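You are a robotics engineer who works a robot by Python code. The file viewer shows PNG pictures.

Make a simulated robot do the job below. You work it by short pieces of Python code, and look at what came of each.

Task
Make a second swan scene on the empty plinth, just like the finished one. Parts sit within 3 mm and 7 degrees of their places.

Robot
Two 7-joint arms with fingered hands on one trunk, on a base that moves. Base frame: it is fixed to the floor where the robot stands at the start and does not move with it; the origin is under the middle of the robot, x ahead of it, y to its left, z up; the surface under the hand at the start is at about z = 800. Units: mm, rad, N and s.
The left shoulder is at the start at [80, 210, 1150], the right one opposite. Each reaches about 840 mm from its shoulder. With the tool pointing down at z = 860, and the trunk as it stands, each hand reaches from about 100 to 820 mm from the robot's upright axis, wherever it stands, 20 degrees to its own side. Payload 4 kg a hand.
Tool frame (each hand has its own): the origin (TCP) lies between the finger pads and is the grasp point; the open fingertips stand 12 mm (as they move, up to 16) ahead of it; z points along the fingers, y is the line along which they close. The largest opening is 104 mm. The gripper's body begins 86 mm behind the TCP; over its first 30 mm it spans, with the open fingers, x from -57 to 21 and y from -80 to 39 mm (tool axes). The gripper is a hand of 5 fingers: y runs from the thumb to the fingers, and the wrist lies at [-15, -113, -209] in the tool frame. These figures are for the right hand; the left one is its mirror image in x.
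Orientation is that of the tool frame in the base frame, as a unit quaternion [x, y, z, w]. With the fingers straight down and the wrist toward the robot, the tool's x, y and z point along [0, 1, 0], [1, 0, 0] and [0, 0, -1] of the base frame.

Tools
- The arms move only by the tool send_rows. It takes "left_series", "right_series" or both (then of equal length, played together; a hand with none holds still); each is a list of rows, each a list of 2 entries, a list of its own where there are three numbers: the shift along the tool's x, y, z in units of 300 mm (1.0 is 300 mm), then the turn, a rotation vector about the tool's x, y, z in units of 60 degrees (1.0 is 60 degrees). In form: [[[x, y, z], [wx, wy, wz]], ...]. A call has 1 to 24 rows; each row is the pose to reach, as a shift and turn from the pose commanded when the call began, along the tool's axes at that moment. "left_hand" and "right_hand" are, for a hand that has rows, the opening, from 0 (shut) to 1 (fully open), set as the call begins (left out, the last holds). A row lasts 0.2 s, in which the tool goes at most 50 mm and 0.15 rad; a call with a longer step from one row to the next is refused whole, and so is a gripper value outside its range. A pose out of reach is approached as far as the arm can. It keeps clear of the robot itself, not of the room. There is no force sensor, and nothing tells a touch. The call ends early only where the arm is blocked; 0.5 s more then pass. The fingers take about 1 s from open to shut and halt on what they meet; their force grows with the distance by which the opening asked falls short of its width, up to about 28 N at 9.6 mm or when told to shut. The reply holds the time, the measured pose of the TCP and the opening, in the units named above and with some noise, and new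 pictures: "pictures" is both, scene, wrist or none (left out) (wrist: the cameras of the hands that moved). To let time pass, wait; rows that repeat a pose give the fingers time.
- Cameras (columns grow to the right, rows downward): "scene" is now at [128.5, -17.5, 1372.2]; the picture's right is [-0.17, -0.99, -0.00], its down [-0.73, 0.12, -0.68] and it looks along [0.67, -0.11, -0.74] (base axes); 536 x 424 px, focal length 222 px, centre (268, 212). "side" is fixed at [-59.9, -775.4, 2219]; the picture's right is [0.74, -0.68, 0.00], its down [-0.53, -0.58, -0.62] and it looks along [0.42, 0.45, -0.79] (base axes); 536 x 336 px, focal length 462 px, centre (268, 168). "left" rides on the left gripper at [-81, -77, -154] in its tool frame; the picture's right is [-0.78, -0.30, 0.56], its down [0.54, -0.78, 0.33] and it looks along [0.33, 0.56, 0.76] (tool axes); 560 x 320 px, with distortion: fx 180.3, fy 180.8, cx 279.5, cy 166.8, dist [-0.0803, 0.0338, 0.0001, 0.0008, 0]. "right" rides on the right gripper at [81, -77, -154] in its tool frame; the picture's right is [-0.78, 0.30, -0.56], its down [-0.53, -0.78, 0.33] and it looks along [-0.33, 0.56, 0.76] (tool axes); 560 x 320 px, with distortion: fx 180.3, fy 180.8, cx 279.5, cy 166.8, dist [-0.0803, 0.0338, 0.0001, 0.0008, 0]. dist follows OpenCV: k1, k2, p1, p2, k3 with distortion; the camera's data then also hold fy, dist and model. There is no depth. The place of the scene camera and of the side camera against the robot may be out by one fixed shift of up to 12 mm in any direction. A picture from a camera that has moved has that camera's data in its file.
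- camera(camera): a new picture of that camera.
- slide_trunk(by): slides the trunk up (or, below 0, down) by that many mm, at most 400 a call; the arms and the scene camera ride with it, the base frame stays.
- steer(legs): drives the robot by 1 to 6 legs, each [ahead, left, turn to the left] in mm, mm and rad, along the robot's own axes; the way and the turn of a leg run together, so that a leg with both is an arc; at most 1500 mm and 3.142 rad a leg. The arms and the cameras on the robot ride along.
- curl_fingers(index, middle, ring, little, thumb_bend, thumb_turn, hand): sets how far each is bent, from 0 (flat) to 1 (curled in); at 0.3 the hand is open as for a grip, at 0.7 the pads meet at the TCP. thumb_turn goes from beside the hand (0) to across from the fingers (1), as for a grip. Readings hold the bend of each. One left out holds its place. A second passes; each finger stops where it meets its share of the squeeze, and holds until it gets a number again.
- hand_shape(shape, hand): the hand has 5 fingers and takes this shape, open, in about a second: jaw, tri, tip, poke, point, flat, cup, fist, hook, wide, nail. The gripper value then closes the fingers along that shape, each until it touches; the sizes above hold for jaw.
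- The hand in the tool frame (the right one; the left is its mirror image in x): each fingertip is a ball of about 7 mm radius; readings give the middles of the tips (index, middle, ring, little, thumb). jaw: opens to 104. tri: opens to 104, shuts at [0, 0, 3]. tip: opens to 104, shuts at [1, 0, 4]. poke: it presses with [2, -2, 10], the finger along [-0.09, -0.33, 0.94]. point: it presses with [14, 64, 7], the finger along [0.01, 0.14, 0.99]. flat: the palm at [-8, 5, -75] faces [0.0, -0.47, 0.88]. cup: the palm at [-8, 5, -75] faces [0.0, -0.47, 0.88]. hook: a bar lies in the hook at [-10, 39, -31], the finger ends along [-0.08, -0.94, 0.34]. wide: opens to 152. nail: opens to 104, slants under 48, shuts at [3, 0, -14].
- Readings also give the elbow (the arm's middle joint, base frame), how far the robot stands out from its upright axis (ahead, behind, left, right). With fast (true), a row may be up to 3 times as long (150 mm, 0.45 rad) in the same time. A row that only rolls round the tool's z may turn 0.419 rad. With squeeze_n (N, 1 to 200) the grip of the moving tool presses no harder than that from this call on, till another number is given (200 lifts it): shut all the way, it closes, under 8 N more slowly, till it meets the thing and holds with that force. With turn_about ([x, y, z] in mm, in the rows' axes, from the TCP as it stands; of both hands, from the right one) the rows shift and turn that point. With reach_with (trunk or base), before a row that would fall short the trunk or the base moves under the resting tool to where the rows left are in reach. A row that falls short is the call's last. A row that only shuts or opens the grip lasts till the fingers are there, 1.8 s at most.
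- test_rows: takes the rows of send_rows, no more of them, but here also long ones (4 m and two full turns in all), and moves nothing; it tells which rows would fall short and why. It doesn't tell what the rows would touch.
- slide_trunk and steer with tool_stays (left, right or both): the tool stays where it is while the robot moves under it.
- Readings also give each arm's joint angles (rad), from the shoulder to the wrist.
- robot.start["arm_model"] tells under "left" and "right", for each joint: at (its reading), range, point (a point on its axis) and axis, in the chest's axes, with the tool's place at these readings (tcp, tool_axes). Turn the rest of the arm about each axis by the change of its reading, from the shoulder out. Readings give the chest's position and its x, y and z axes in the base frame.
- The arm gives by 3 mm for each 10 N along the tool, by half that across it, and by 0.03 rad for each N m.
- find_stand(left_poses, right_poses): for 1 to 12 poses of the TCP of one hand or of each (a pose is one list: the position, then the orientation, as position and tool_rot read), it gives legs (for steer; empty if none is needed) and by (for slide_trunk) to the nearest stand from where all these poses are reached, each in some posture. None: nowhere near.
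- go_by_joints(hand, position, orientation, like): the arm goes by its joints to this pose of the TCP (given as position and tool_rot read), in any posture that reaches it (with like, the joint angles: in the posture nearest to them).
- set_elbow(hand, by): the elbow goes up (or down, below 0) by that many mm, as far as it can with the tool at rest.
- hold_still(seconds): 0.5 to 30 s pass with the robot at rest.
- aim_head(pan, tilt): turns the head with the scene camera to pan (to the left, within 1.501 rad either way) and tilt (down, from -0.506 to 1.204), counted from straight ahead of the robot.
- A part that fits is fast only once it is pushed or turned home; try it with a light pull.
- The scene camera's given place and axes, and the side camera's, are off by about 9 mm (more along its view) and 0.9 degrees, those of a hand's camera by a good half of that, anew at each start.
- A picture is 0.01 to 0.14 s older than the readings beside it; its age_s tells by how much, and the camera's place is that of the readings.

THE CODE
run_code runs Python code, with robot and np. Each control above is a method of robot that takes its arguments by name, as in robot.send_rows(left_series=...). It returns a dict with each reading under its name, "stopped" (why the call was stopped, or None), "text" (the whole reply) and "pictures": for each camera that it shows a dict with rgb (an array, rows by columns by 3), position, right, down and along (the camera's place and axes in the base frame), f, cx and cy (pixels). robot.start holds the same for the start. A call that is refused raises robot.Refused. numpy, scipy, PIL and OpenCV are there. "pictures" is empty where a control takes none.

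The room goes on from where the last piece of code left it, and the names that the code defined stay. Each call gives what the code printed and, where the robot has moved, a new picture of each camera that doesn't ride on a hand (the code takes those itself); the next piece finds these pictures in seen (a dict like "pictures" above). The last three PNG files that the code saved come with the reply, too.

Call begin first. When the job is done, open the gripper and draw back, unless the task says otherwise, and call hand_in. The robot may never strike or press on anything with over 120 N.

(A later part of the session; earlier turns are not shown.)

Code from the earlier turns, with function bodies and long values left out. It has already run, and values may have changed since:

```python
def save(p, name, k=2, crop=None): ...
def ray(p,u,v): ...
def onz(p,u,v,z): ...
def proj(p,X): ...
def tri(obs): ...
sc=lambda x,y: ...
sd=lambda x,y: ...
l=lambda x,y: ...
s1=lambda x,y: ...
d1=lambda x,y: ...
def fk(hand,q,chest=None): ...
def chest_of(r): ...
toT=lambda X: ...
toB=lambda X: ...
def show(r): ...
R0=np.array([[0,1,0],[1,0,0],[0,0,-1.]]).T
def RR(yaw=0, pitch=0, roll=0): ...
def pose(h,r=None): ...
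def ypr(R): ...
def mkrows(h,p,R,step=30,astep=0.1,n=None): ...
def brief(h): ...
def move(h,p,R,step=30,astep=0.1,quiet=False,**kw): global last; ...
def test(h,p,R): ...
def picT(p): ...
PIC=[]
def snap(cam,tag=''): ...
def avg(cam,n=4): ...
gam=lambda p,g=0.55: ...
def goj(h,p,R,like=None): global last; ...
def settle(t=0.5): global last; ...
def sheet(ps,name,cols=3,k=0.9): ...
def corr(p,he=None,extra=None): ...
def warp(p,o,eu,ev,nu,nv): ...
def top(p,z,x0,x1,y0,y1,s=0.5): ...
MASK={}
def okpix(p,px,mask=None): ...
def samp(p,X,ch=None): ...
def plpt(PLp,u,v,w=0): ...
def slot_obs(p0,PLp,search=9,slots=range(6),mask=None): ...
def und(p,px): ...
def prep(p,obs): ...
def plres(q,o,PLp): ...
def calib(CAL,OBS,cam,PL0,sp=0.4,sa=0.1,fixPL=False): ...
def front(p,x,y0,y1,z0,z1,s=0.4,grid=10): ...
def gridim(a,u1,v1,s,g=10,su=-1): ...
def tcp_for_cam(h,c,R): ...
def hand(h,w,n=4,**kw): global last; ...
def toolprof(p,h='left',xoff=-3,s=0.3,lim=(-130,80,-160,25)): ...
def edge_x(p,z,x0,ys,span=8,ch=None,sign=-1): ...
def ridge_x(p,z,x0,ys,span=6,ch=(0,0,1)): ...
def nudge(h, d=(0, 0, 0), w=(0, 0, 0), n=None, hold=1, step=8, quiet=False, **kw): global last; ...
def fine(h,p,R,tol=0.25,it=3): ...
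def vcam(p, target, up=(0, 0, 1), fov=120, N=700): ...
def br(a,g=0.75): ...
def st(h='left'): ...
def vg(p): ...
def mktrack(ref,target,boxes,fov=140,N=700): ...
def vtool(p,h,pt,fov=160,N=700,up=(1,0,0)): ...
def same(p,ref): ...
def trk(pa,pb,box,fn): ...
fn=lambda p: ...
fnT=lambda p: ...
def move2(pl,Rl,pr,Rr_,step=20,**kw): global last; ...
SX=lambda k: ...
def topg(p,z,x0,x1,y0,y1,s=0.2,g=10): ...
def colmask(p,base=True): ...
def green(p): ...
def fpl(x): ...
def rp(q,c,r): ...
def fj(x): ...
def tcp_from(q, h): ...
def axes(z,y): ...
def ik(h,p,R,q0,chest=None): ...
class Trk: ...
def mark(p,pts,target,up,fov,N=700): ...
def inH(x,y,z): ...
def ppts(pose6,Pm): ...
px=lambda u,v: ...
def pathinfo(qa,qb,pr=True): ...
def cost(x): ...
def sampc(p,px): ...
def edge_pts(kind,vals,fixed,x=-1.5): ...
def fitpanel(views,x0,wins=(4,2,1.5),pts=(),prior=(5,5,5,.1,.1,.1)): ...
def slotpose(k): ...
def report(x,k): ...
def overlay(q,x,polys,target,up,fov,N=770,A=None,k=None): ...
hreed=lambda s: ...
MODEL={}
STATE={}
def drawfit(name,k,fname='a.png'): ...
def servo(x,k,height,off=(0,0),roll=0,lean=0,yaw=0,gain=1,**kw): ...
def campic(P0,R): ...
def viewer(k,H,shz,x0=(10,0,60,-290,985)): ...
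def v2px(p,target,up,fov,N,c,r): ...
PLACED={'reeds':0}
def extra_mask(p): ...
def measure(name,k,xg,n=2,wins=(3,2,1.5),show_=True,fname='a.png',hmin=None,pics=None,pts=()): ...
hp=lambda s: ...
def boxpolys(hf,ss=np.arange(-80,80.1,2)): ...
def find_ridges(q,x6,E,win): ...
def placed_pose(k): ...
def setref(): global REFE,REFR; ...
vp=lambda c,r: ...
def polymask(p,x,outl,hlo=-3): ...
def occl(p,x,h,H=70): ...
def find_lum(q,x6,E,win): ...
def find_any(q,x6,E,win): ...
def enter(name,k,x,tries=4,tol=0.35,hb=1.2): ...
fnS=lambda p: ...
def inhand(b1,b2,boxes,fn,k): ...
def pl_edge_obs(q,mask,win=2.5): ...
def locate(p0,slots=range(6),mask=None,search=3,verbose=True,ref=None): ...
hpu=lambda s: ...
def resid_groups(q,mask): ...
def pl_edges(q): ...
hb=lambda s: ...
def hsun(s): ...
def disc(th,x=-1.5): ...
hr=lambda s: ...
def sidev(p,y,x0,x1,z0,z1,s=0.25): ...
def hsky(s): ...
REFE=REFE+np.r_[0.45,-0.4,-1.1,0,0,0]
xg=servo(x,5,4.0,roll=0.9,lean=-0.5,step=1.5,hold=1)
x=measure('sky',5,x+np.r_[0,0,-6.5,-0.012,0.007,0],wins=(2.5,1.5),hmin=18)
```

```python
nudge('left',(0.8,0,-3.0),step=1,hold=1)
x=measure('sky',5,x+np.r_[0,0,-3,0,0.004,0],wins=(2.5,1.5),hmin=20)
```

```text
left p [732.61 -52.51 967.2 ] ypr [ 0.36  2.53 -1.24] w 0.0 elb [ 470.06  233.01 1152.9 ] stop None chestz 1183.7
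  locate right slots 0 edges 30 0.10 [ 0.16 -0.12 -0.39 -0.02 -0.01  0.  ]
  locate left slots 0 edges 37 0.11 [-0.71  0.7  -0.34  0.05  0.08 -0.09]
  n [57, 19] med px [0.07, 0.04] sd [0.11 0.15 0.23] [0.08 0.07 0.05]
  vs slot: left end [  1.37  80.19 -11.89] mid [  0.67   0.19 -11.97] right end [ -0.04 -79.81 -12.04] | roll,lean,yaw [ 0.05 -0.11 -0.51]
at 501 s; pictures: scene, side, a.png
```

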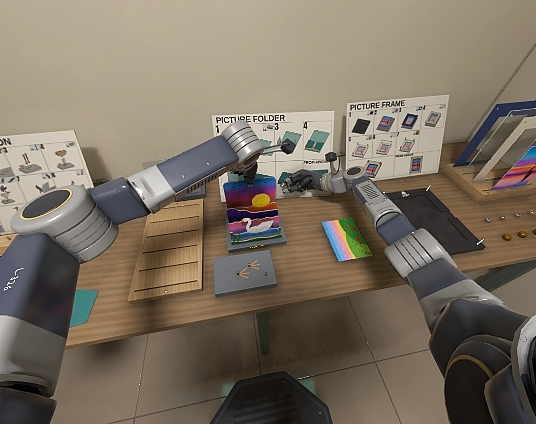

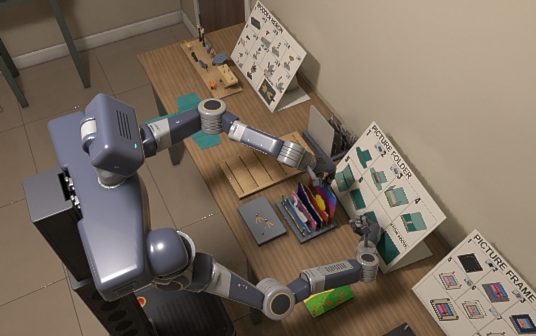

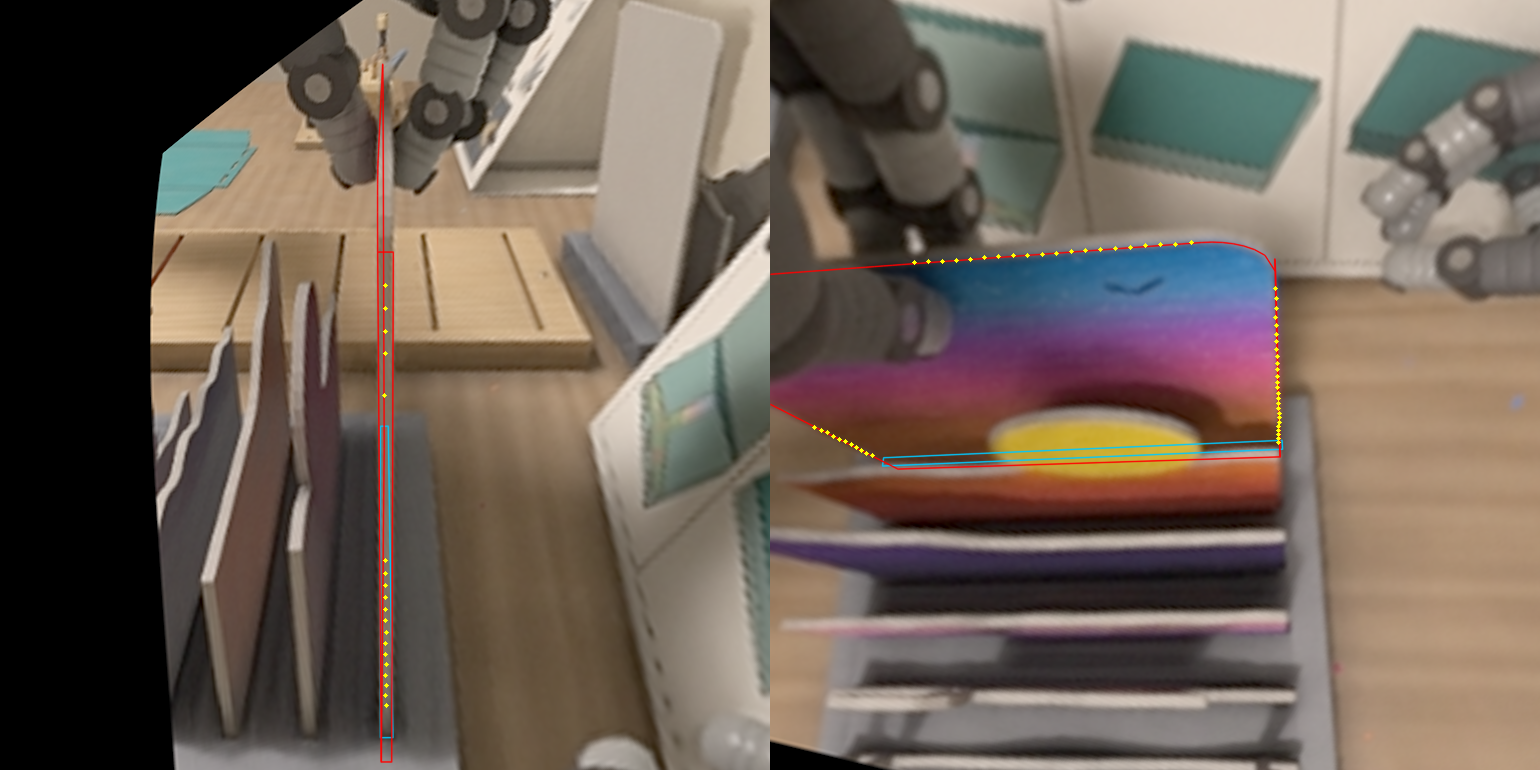

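```python
hand('left',16,6)
x=measure('sky',5,x,wins=(5,3,1.5),hmin=20)
```

```text
left width 14.9 tips [[-9.7, 15.7, 3.5], [9.1, 14.1, 3.9], [25.4, -7.3, -55.1], [36.1, -8.7, -61.7], [-0.4, -16.0, 3.2]] [0.64, 0.64, 0.95, 0.96, 0.65, 1.0]
  locate right slots 0 edges 30 0.09 [ 0.16 -0.14 -0.47 -0.02 -0.01  0.  ]
  locate left slots 0 edges 36 0.06 [-0.57  0.74 -0.56  0.04  0.07 -0.08]
  n [57, 19] med px [0.07, 0.05] sd [0.11 0.15 0.23] [0.08 0.06 0.06]
  vs slot: left end [  1.03  80.11 -12.13] mid [  0.47   0.12 -12.2 ] right end [ -0.09 -79.88 -12.28] | roll,lean,yaw [ 0.05 -0.14 -0.4 ]
at 503 s; pictures: scene, side, a.png
```

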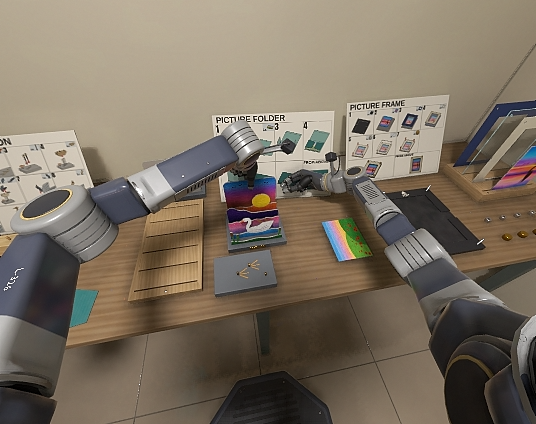

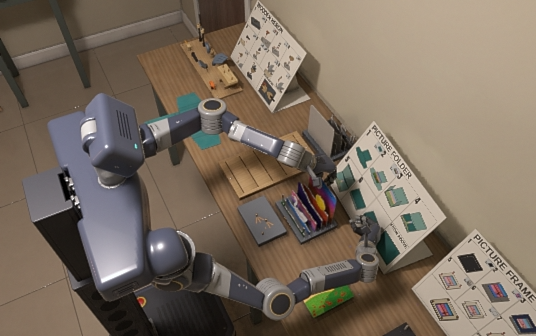

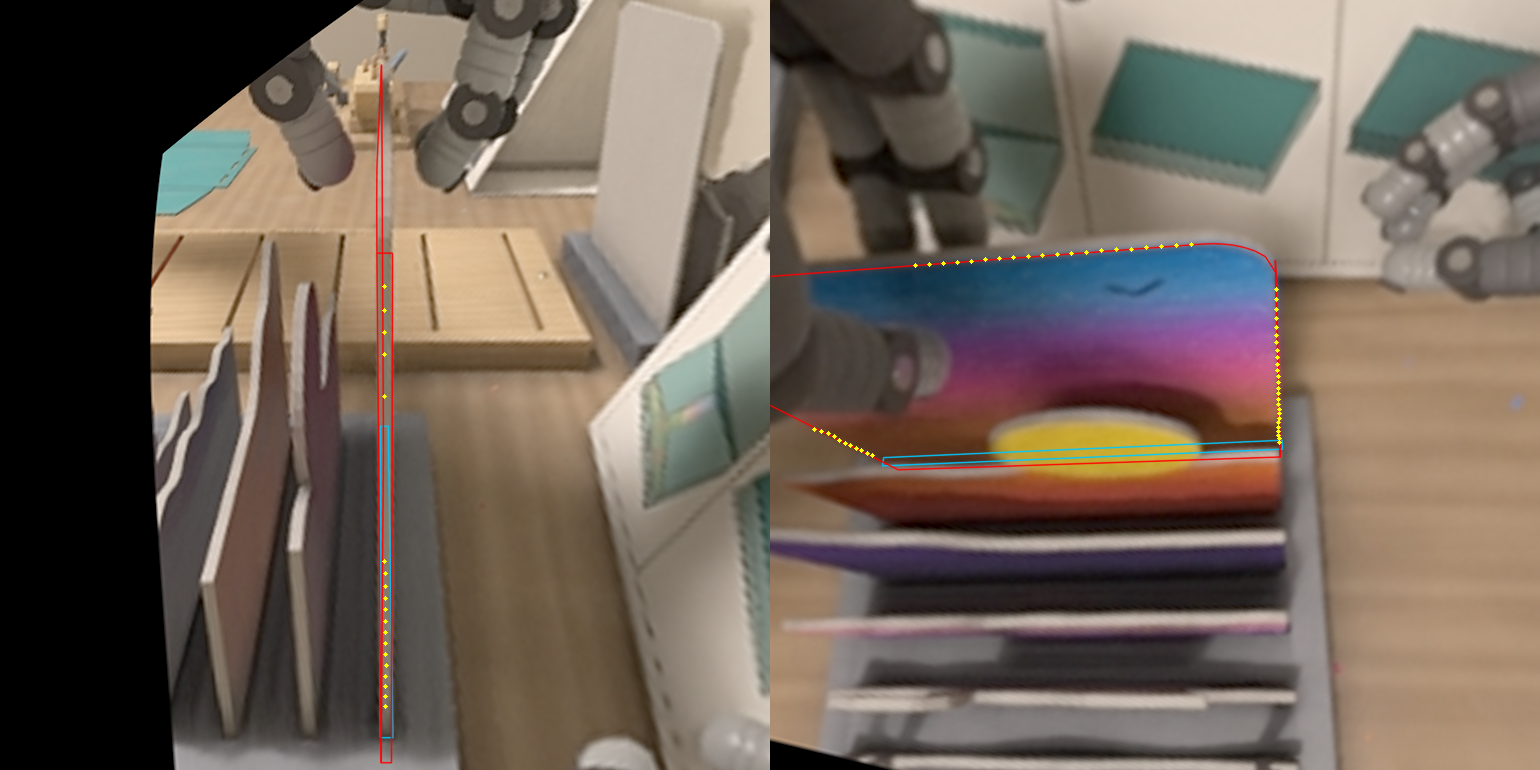

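```python
nudge('left',(0,0,30),step=6,hold=0); nudge('left',(0,0,50),step=15)
PLACED['sky']=5
move('left',np.array([700,250,1040]),R0,step=25)
move('left',np.array([700,300,960]),R0,step=20)
b1=avg('left',3); a1=avg('right',2)
save(b1,'a.png',2); save(br(vcam(b1,(900,215,860),fov=260,N=900)),'b.png',1)
save(overlay(corr(a1,None,REFE),placed_pose(5),MODEL['sky']['polys'],(SX(4),-100,890),(0,0,1),240),'c.png',1)
```

```text
left p [731.44 -54.37 998.4 ] ypr [ 0.36  2.46 -1.33] w 14.9 elb [ 472.61  234.3  1167.7 ] stop None chestz 1181.3
  left p [ 732.25  -53.12 1046.4 ] ypr [ 0.46  2.43 -1.17] w 14.9 elb [ 471.46  226.86 1195.3 ] stop None chestz 1183.2
  left p [ 699.41  250.58 1039.5 ] ypr [-0.09  0.18 -0.14] w 14.9 elb [ 357.51  444.47 1158.3 ] stop None chestz 1185.1
  left p [699.41 298.24 958.6 ] ypr [ 0.32  0.04 -0.32] w 14.9 elb [ 324.27  458.49 1111.6 ] stop None chestz 1182.0
at 511 s; pictures: scene, side, a.png, b.png, c.png
```

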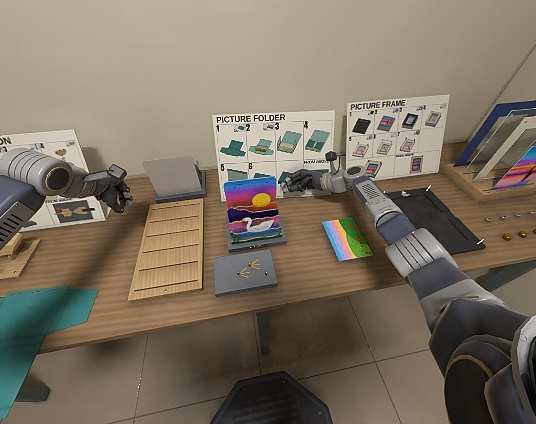

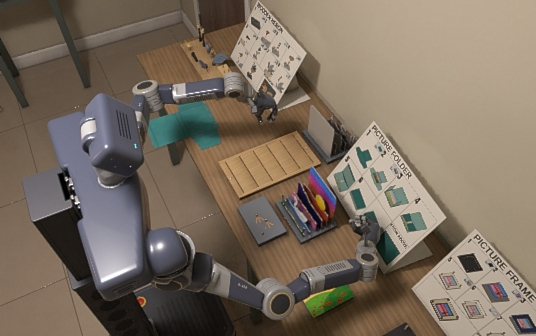

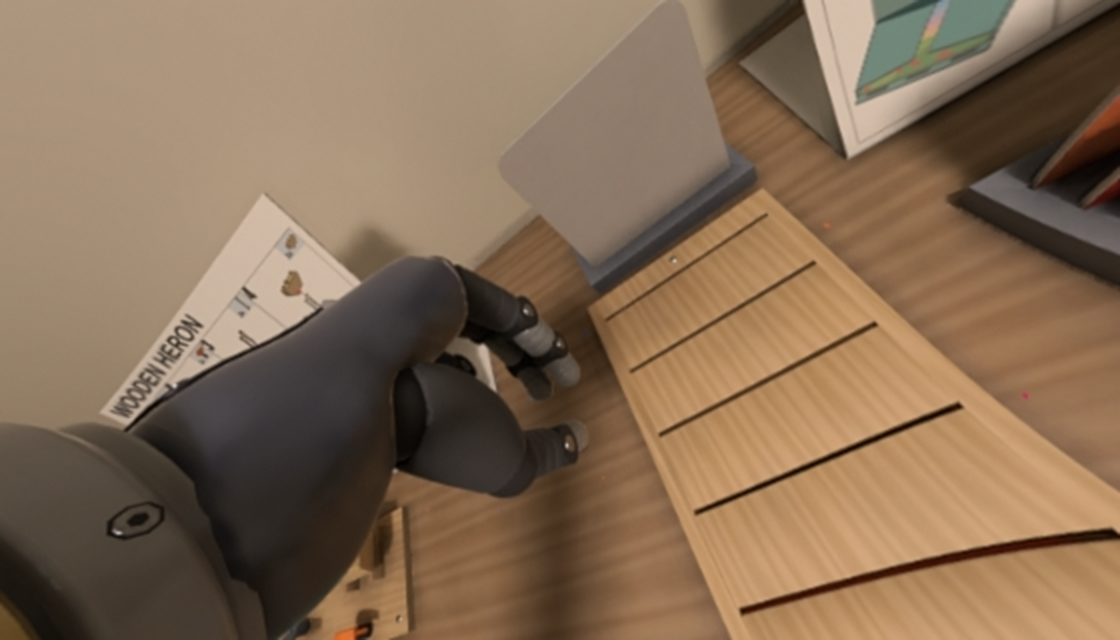

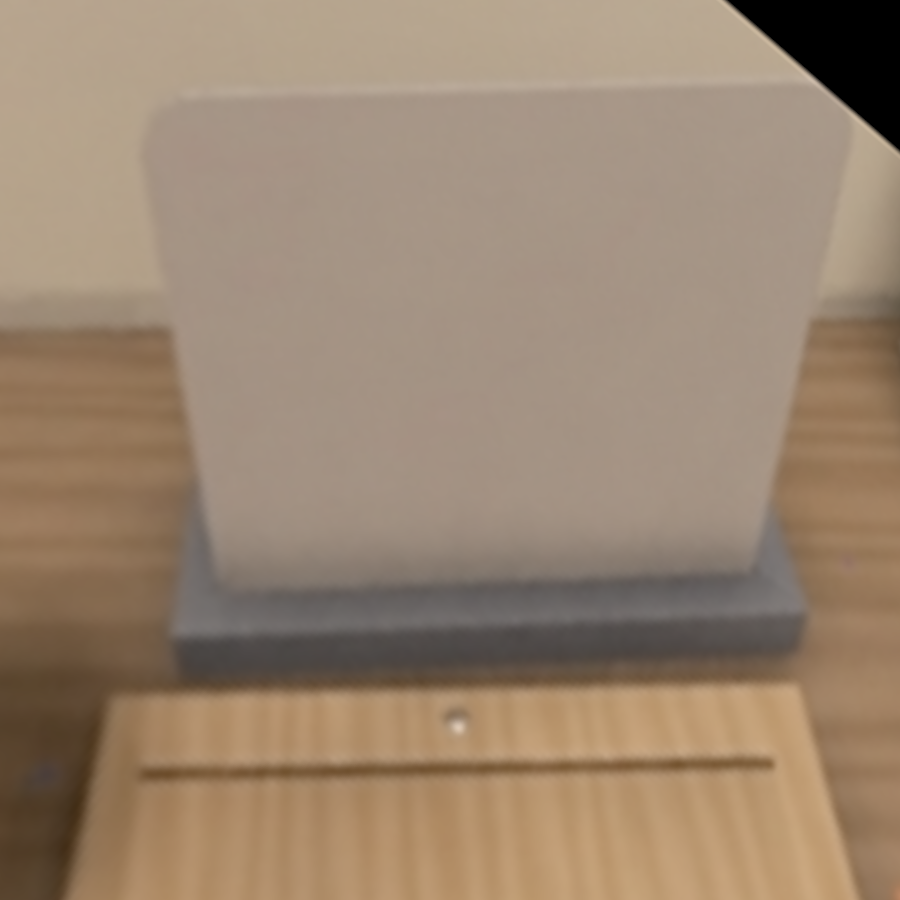

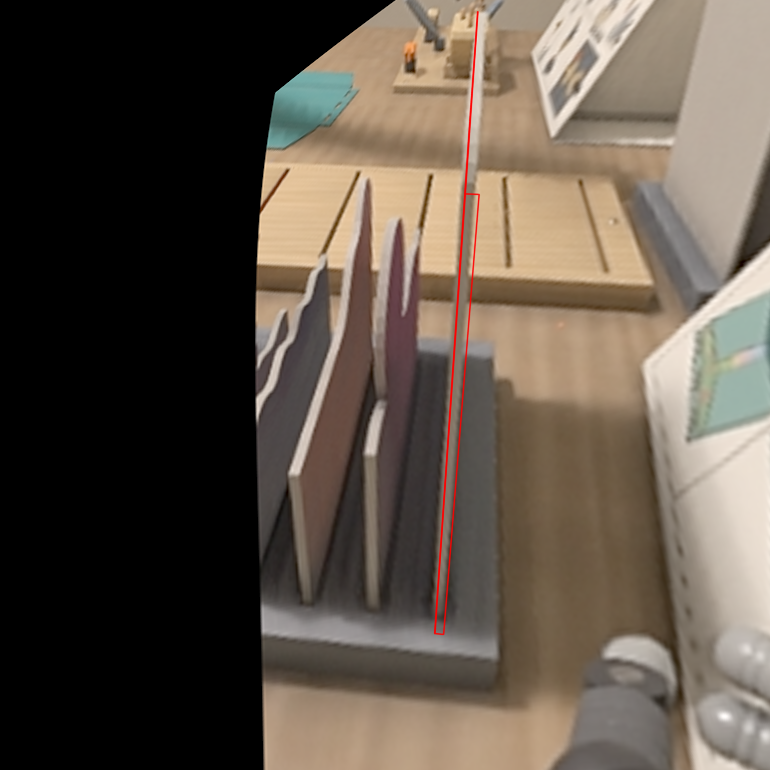

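```python
move('left',np.array([600,230,1000]),R0,step=25,quiet=True)
b2=avg('left',3)
move('left',np.array([520,110,990]),R0,step=25)
b3=avg('left',3)
def allov(p,target,up,fov,N=900):
    q=locate(p,mask=extra_mask(p)|MASK[p['cam']],slots=[])
    polys=[]
    for nm,k in PLACED.items():
        for Pm in MODEL[nm]['polys']: polys.append(ppts(placed_pose(k),np.array(Pm,float)))
    return overlay(q,np.zeros(6),polys,target,up,fov,N=N),overlay(q,np.zeros(6),[],target,up,fov,N=N)
sheet(list(allov(b3,(670,-45,880),(0,0,1),270,800)),'a.png',2,1)
sheet(list(allov(b2,(670,-25,880),(0,0,1),270,800)),'b.png',2,1)
save(br(vcam(b2,(581,214,819),up=(1,0,0),fov=220,N=800)),'c.png',1)
```

```text
left p [520.78 111.4  990.2 ] ypr [-0.    0.32  0.04] w 14.9 elb [ 379.62  418.53 1130.8 ] stop None chestz 1184.4
  locate left slots 0 edges 24 0.08 [ 0.   -0.02 -0.1   0.    0.   -0.03]
  locate left slots 0 edges 2 0.13 [-0.62 -0.   -0.41  0.02  0.13 -0.03]
at 515 s; pictures: scene, side, a.png, b.png, c.png
```

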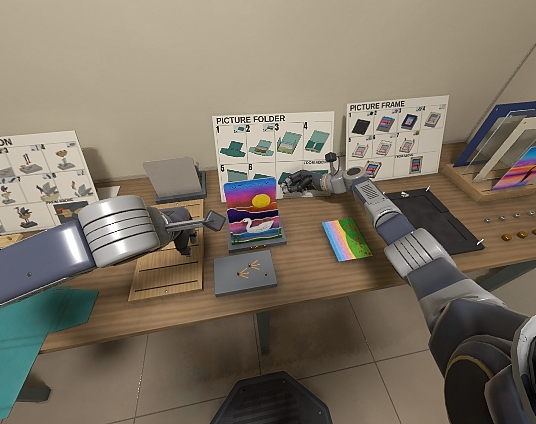

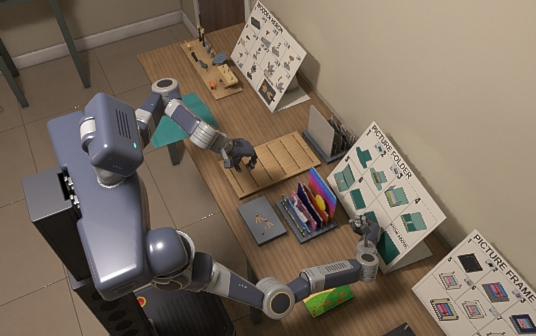

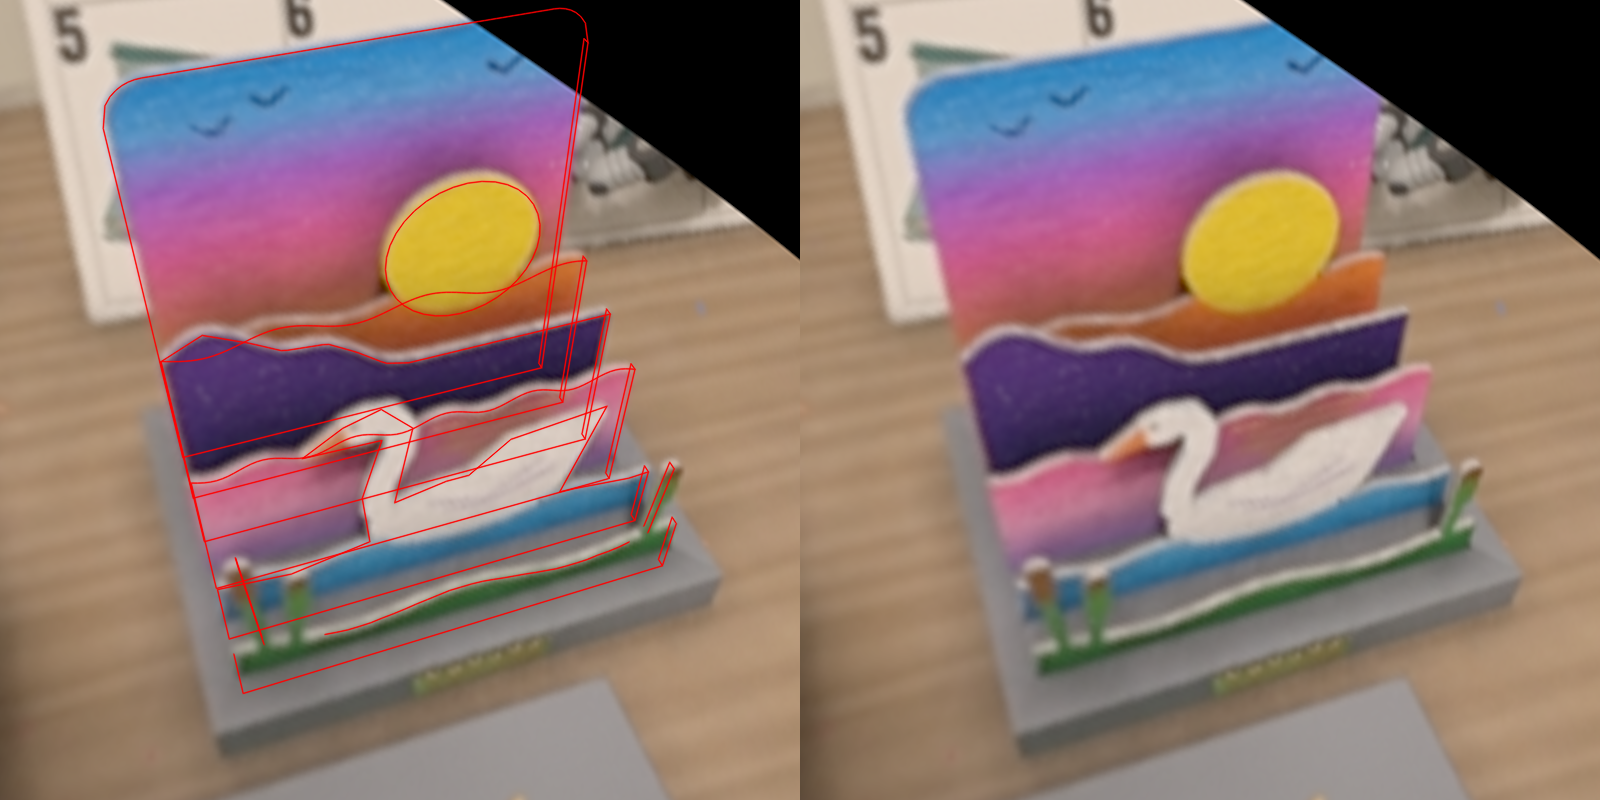

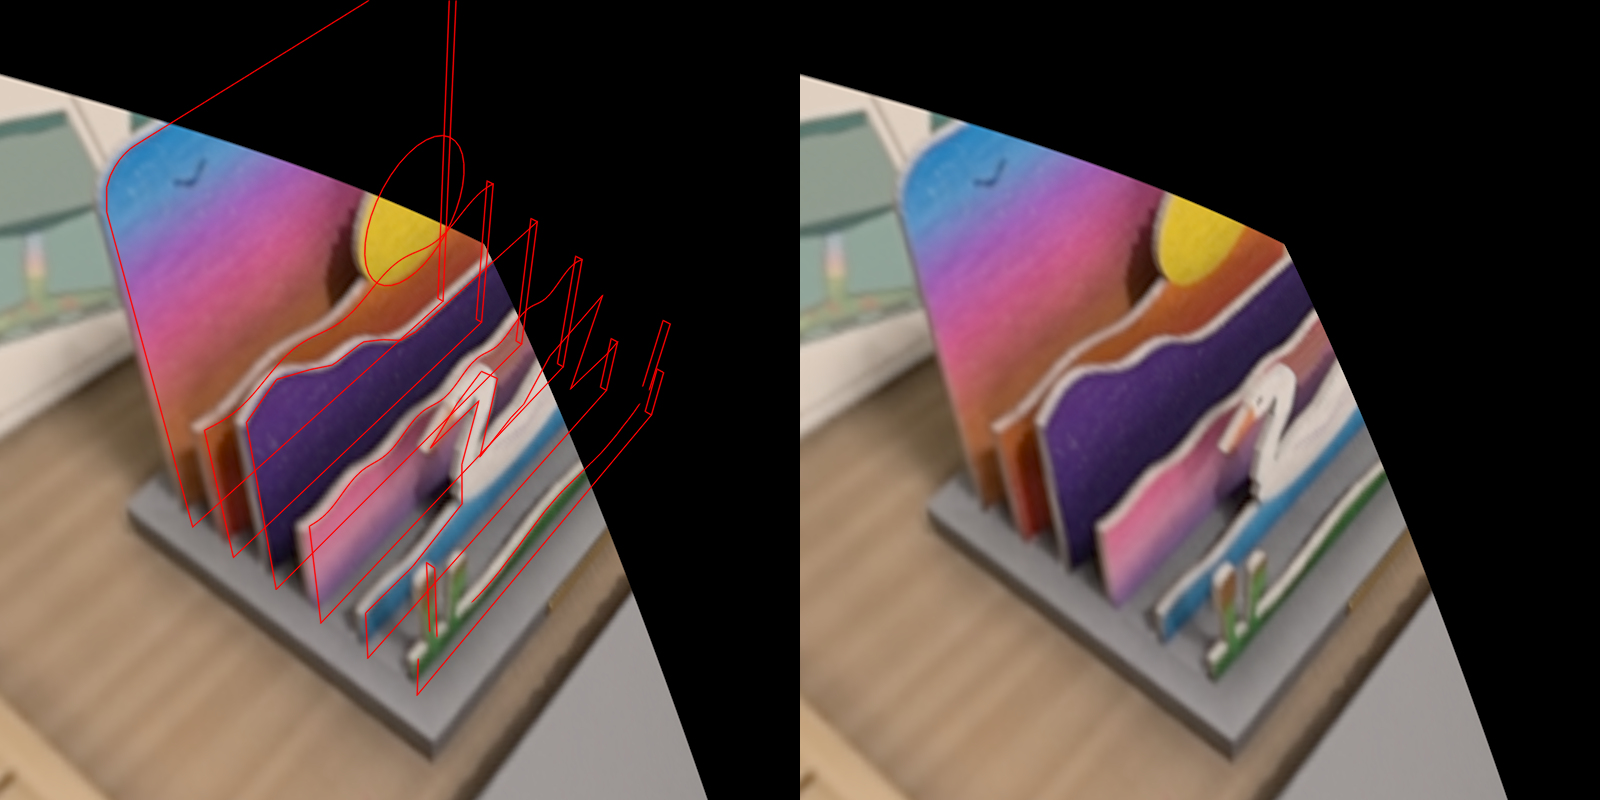

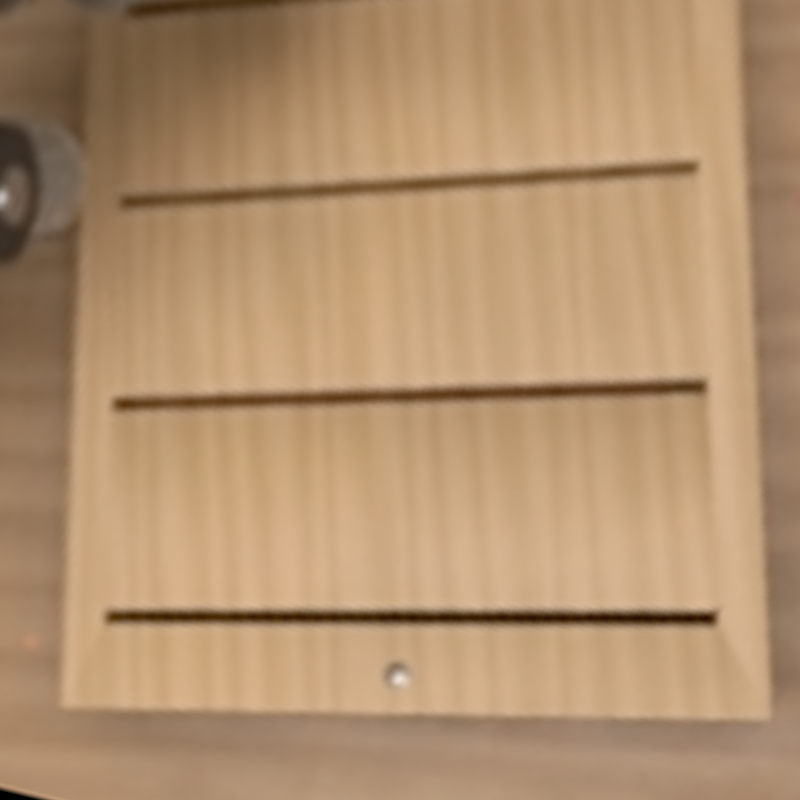

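```python
c=[(i,p['cam'],np.round(p['position'])) for i,p in enumerate(PIC) if p['cam'] in('left','right') and p['position'][0]>800]
print(c)
ims=[br(vcam(PIC[i],(950,222,865),up=(0,0,1),fov=260,N=600),0.6) for i,_,_ in c[-6:]]
if ims: sheet(ims,'a.png',3,0.9)
```

```text
[(3, 'left', array([ 884.,  190., 1265.])), (4, 'left', array([ 955.,  199., 1235.])), (5, 'left', array([ 955.,  199., 1235.])), (6, 'left', array([ 992.,  200., 1233.]))]
at 515 s; pictures: a.png
```

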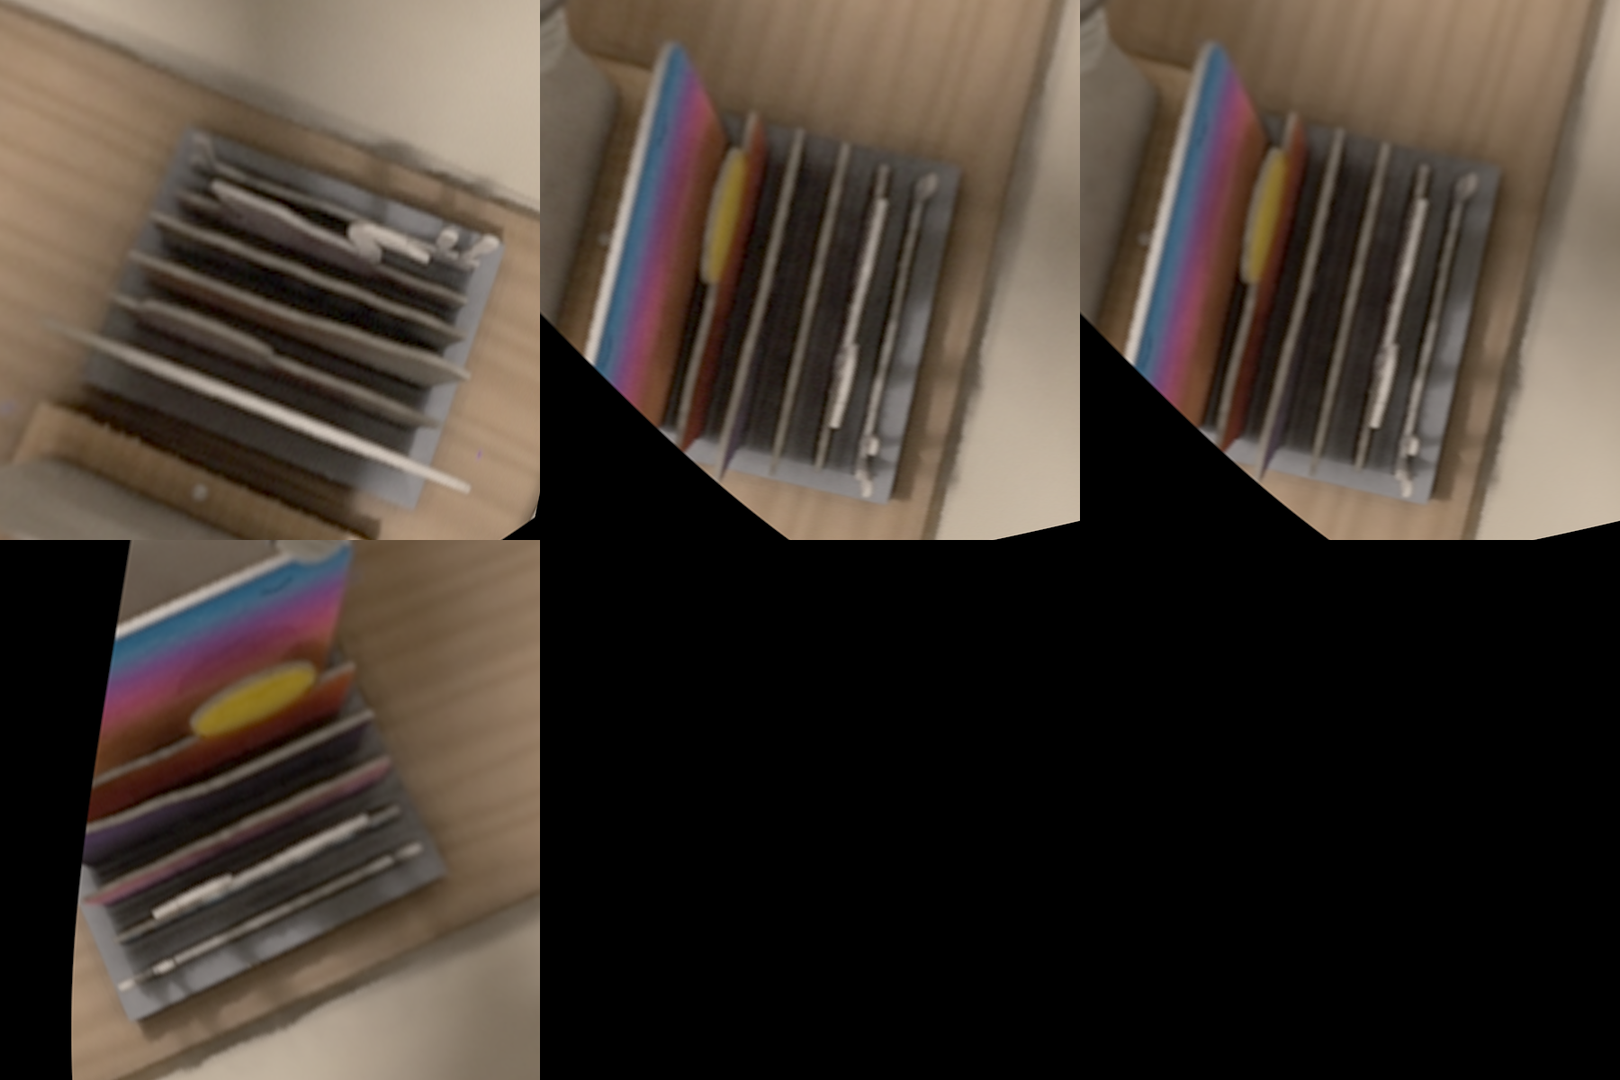

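```python
nudge('right',(-15,-45,25),step=10)
nudge('right',(-130,-50,110),step=20)
move('left',np.array([480,270,1030]),R0,step=25)
nudge('right',(-110,-20,30),step=20)
last=robot.send_rows(left_series=[[[0,0,0],[0,0,0]]]*5,right_series=[[[0,0,0],[0,0,0]]]*5,left_hand=1.0,right_hand=1.0)
robot.hold_still(seconds=3)
s=avg('scene',3); print(st('left'),st('right'),last['left_gripper_width'],last['right_gripper_width'])
save(s,'a.png',5,crop=(120,140,320,310))
```

```text
right p [ 776.04 -225.56  894.6 ] ypr [-16.73 -16.49  61.49] w 7.4 elb [ 368.26 -367.69 1025.3 ] stop None chestz 1184.4
  right p [ 644.91 -275.05 1004.8 ] ypr [-16.73 -16.49  61.49] w 7.4 elb [ 249.9  -439.47 1004.4 ] stop None chestz 1183.4
  left p [ 480.2   270.41 1029.5 ] ypr [-0.   -0.18  0.14] w 14.9 elb [ 192.85  500.31 1114.4 ] stop None chestz 1183.5
  right p [ 534.94 -294.91 1033.7 ] ypr [-16.73 -16.49  61.49] w 7.4 elb [ 165.68 -439.23  986.8 ] stop None chestz 1183.1
[ 479.96  270.14 1029.5    -0.09   -0.09    0.07] [ 535.04 -294.88 1034.2   -16.73  -16.49   61.49] 103.2 101.4
at 528 s; pictures: scene, side, a.png
```

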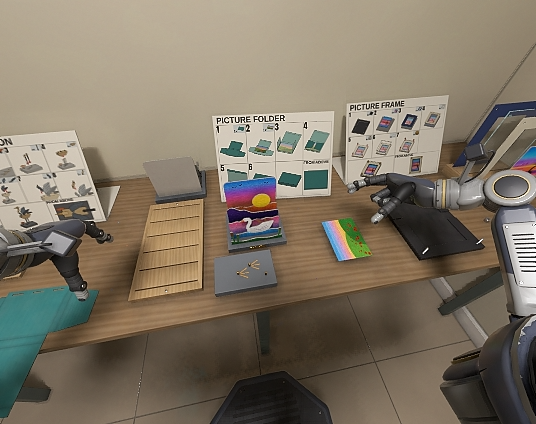

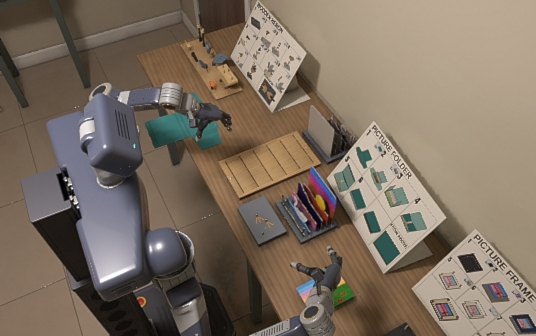

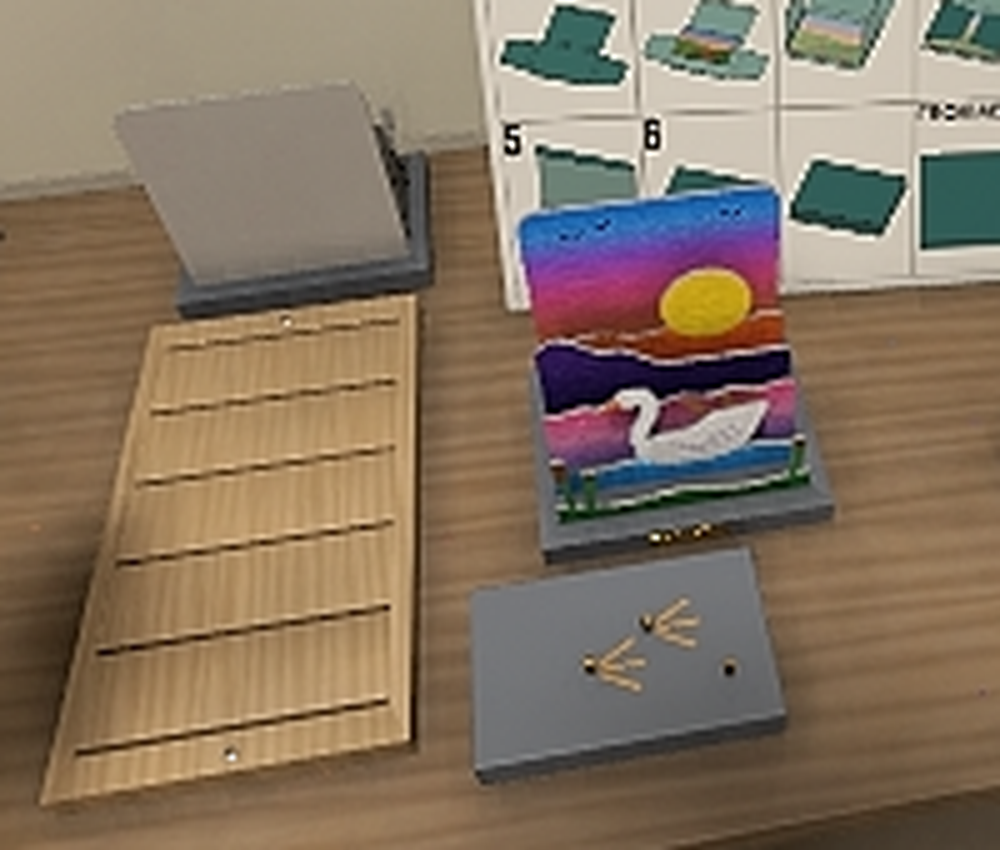

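```python
s0=robot.start['pictures']['side']['rgb'].astype(float); s1=avg('side',2)['rgb']
d=np.abs(s0*(s1.mean()/s0.mean())-s1).max(2); d=np.dstack([np.clip(d*3,0,255)]*3)
sheet([s0,s1,d],'a.png',2,1.5)
```

```text
at 528 s; pictures: a.png
```

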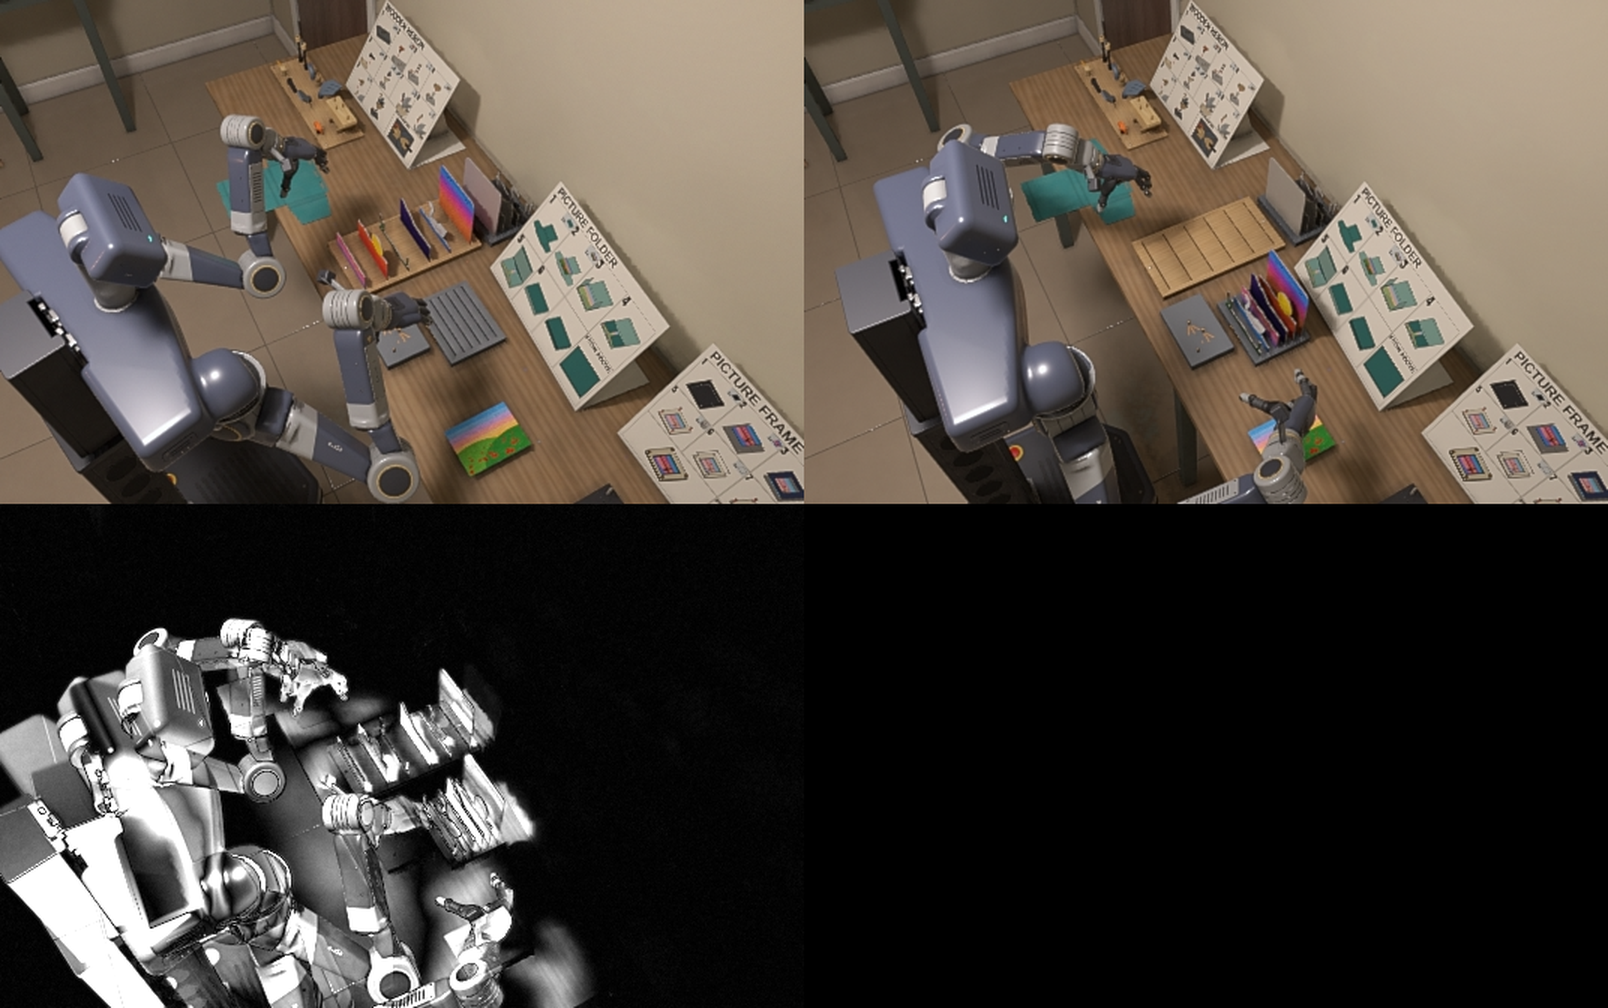

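Request:
hand_in()

```text
Handed in.
```

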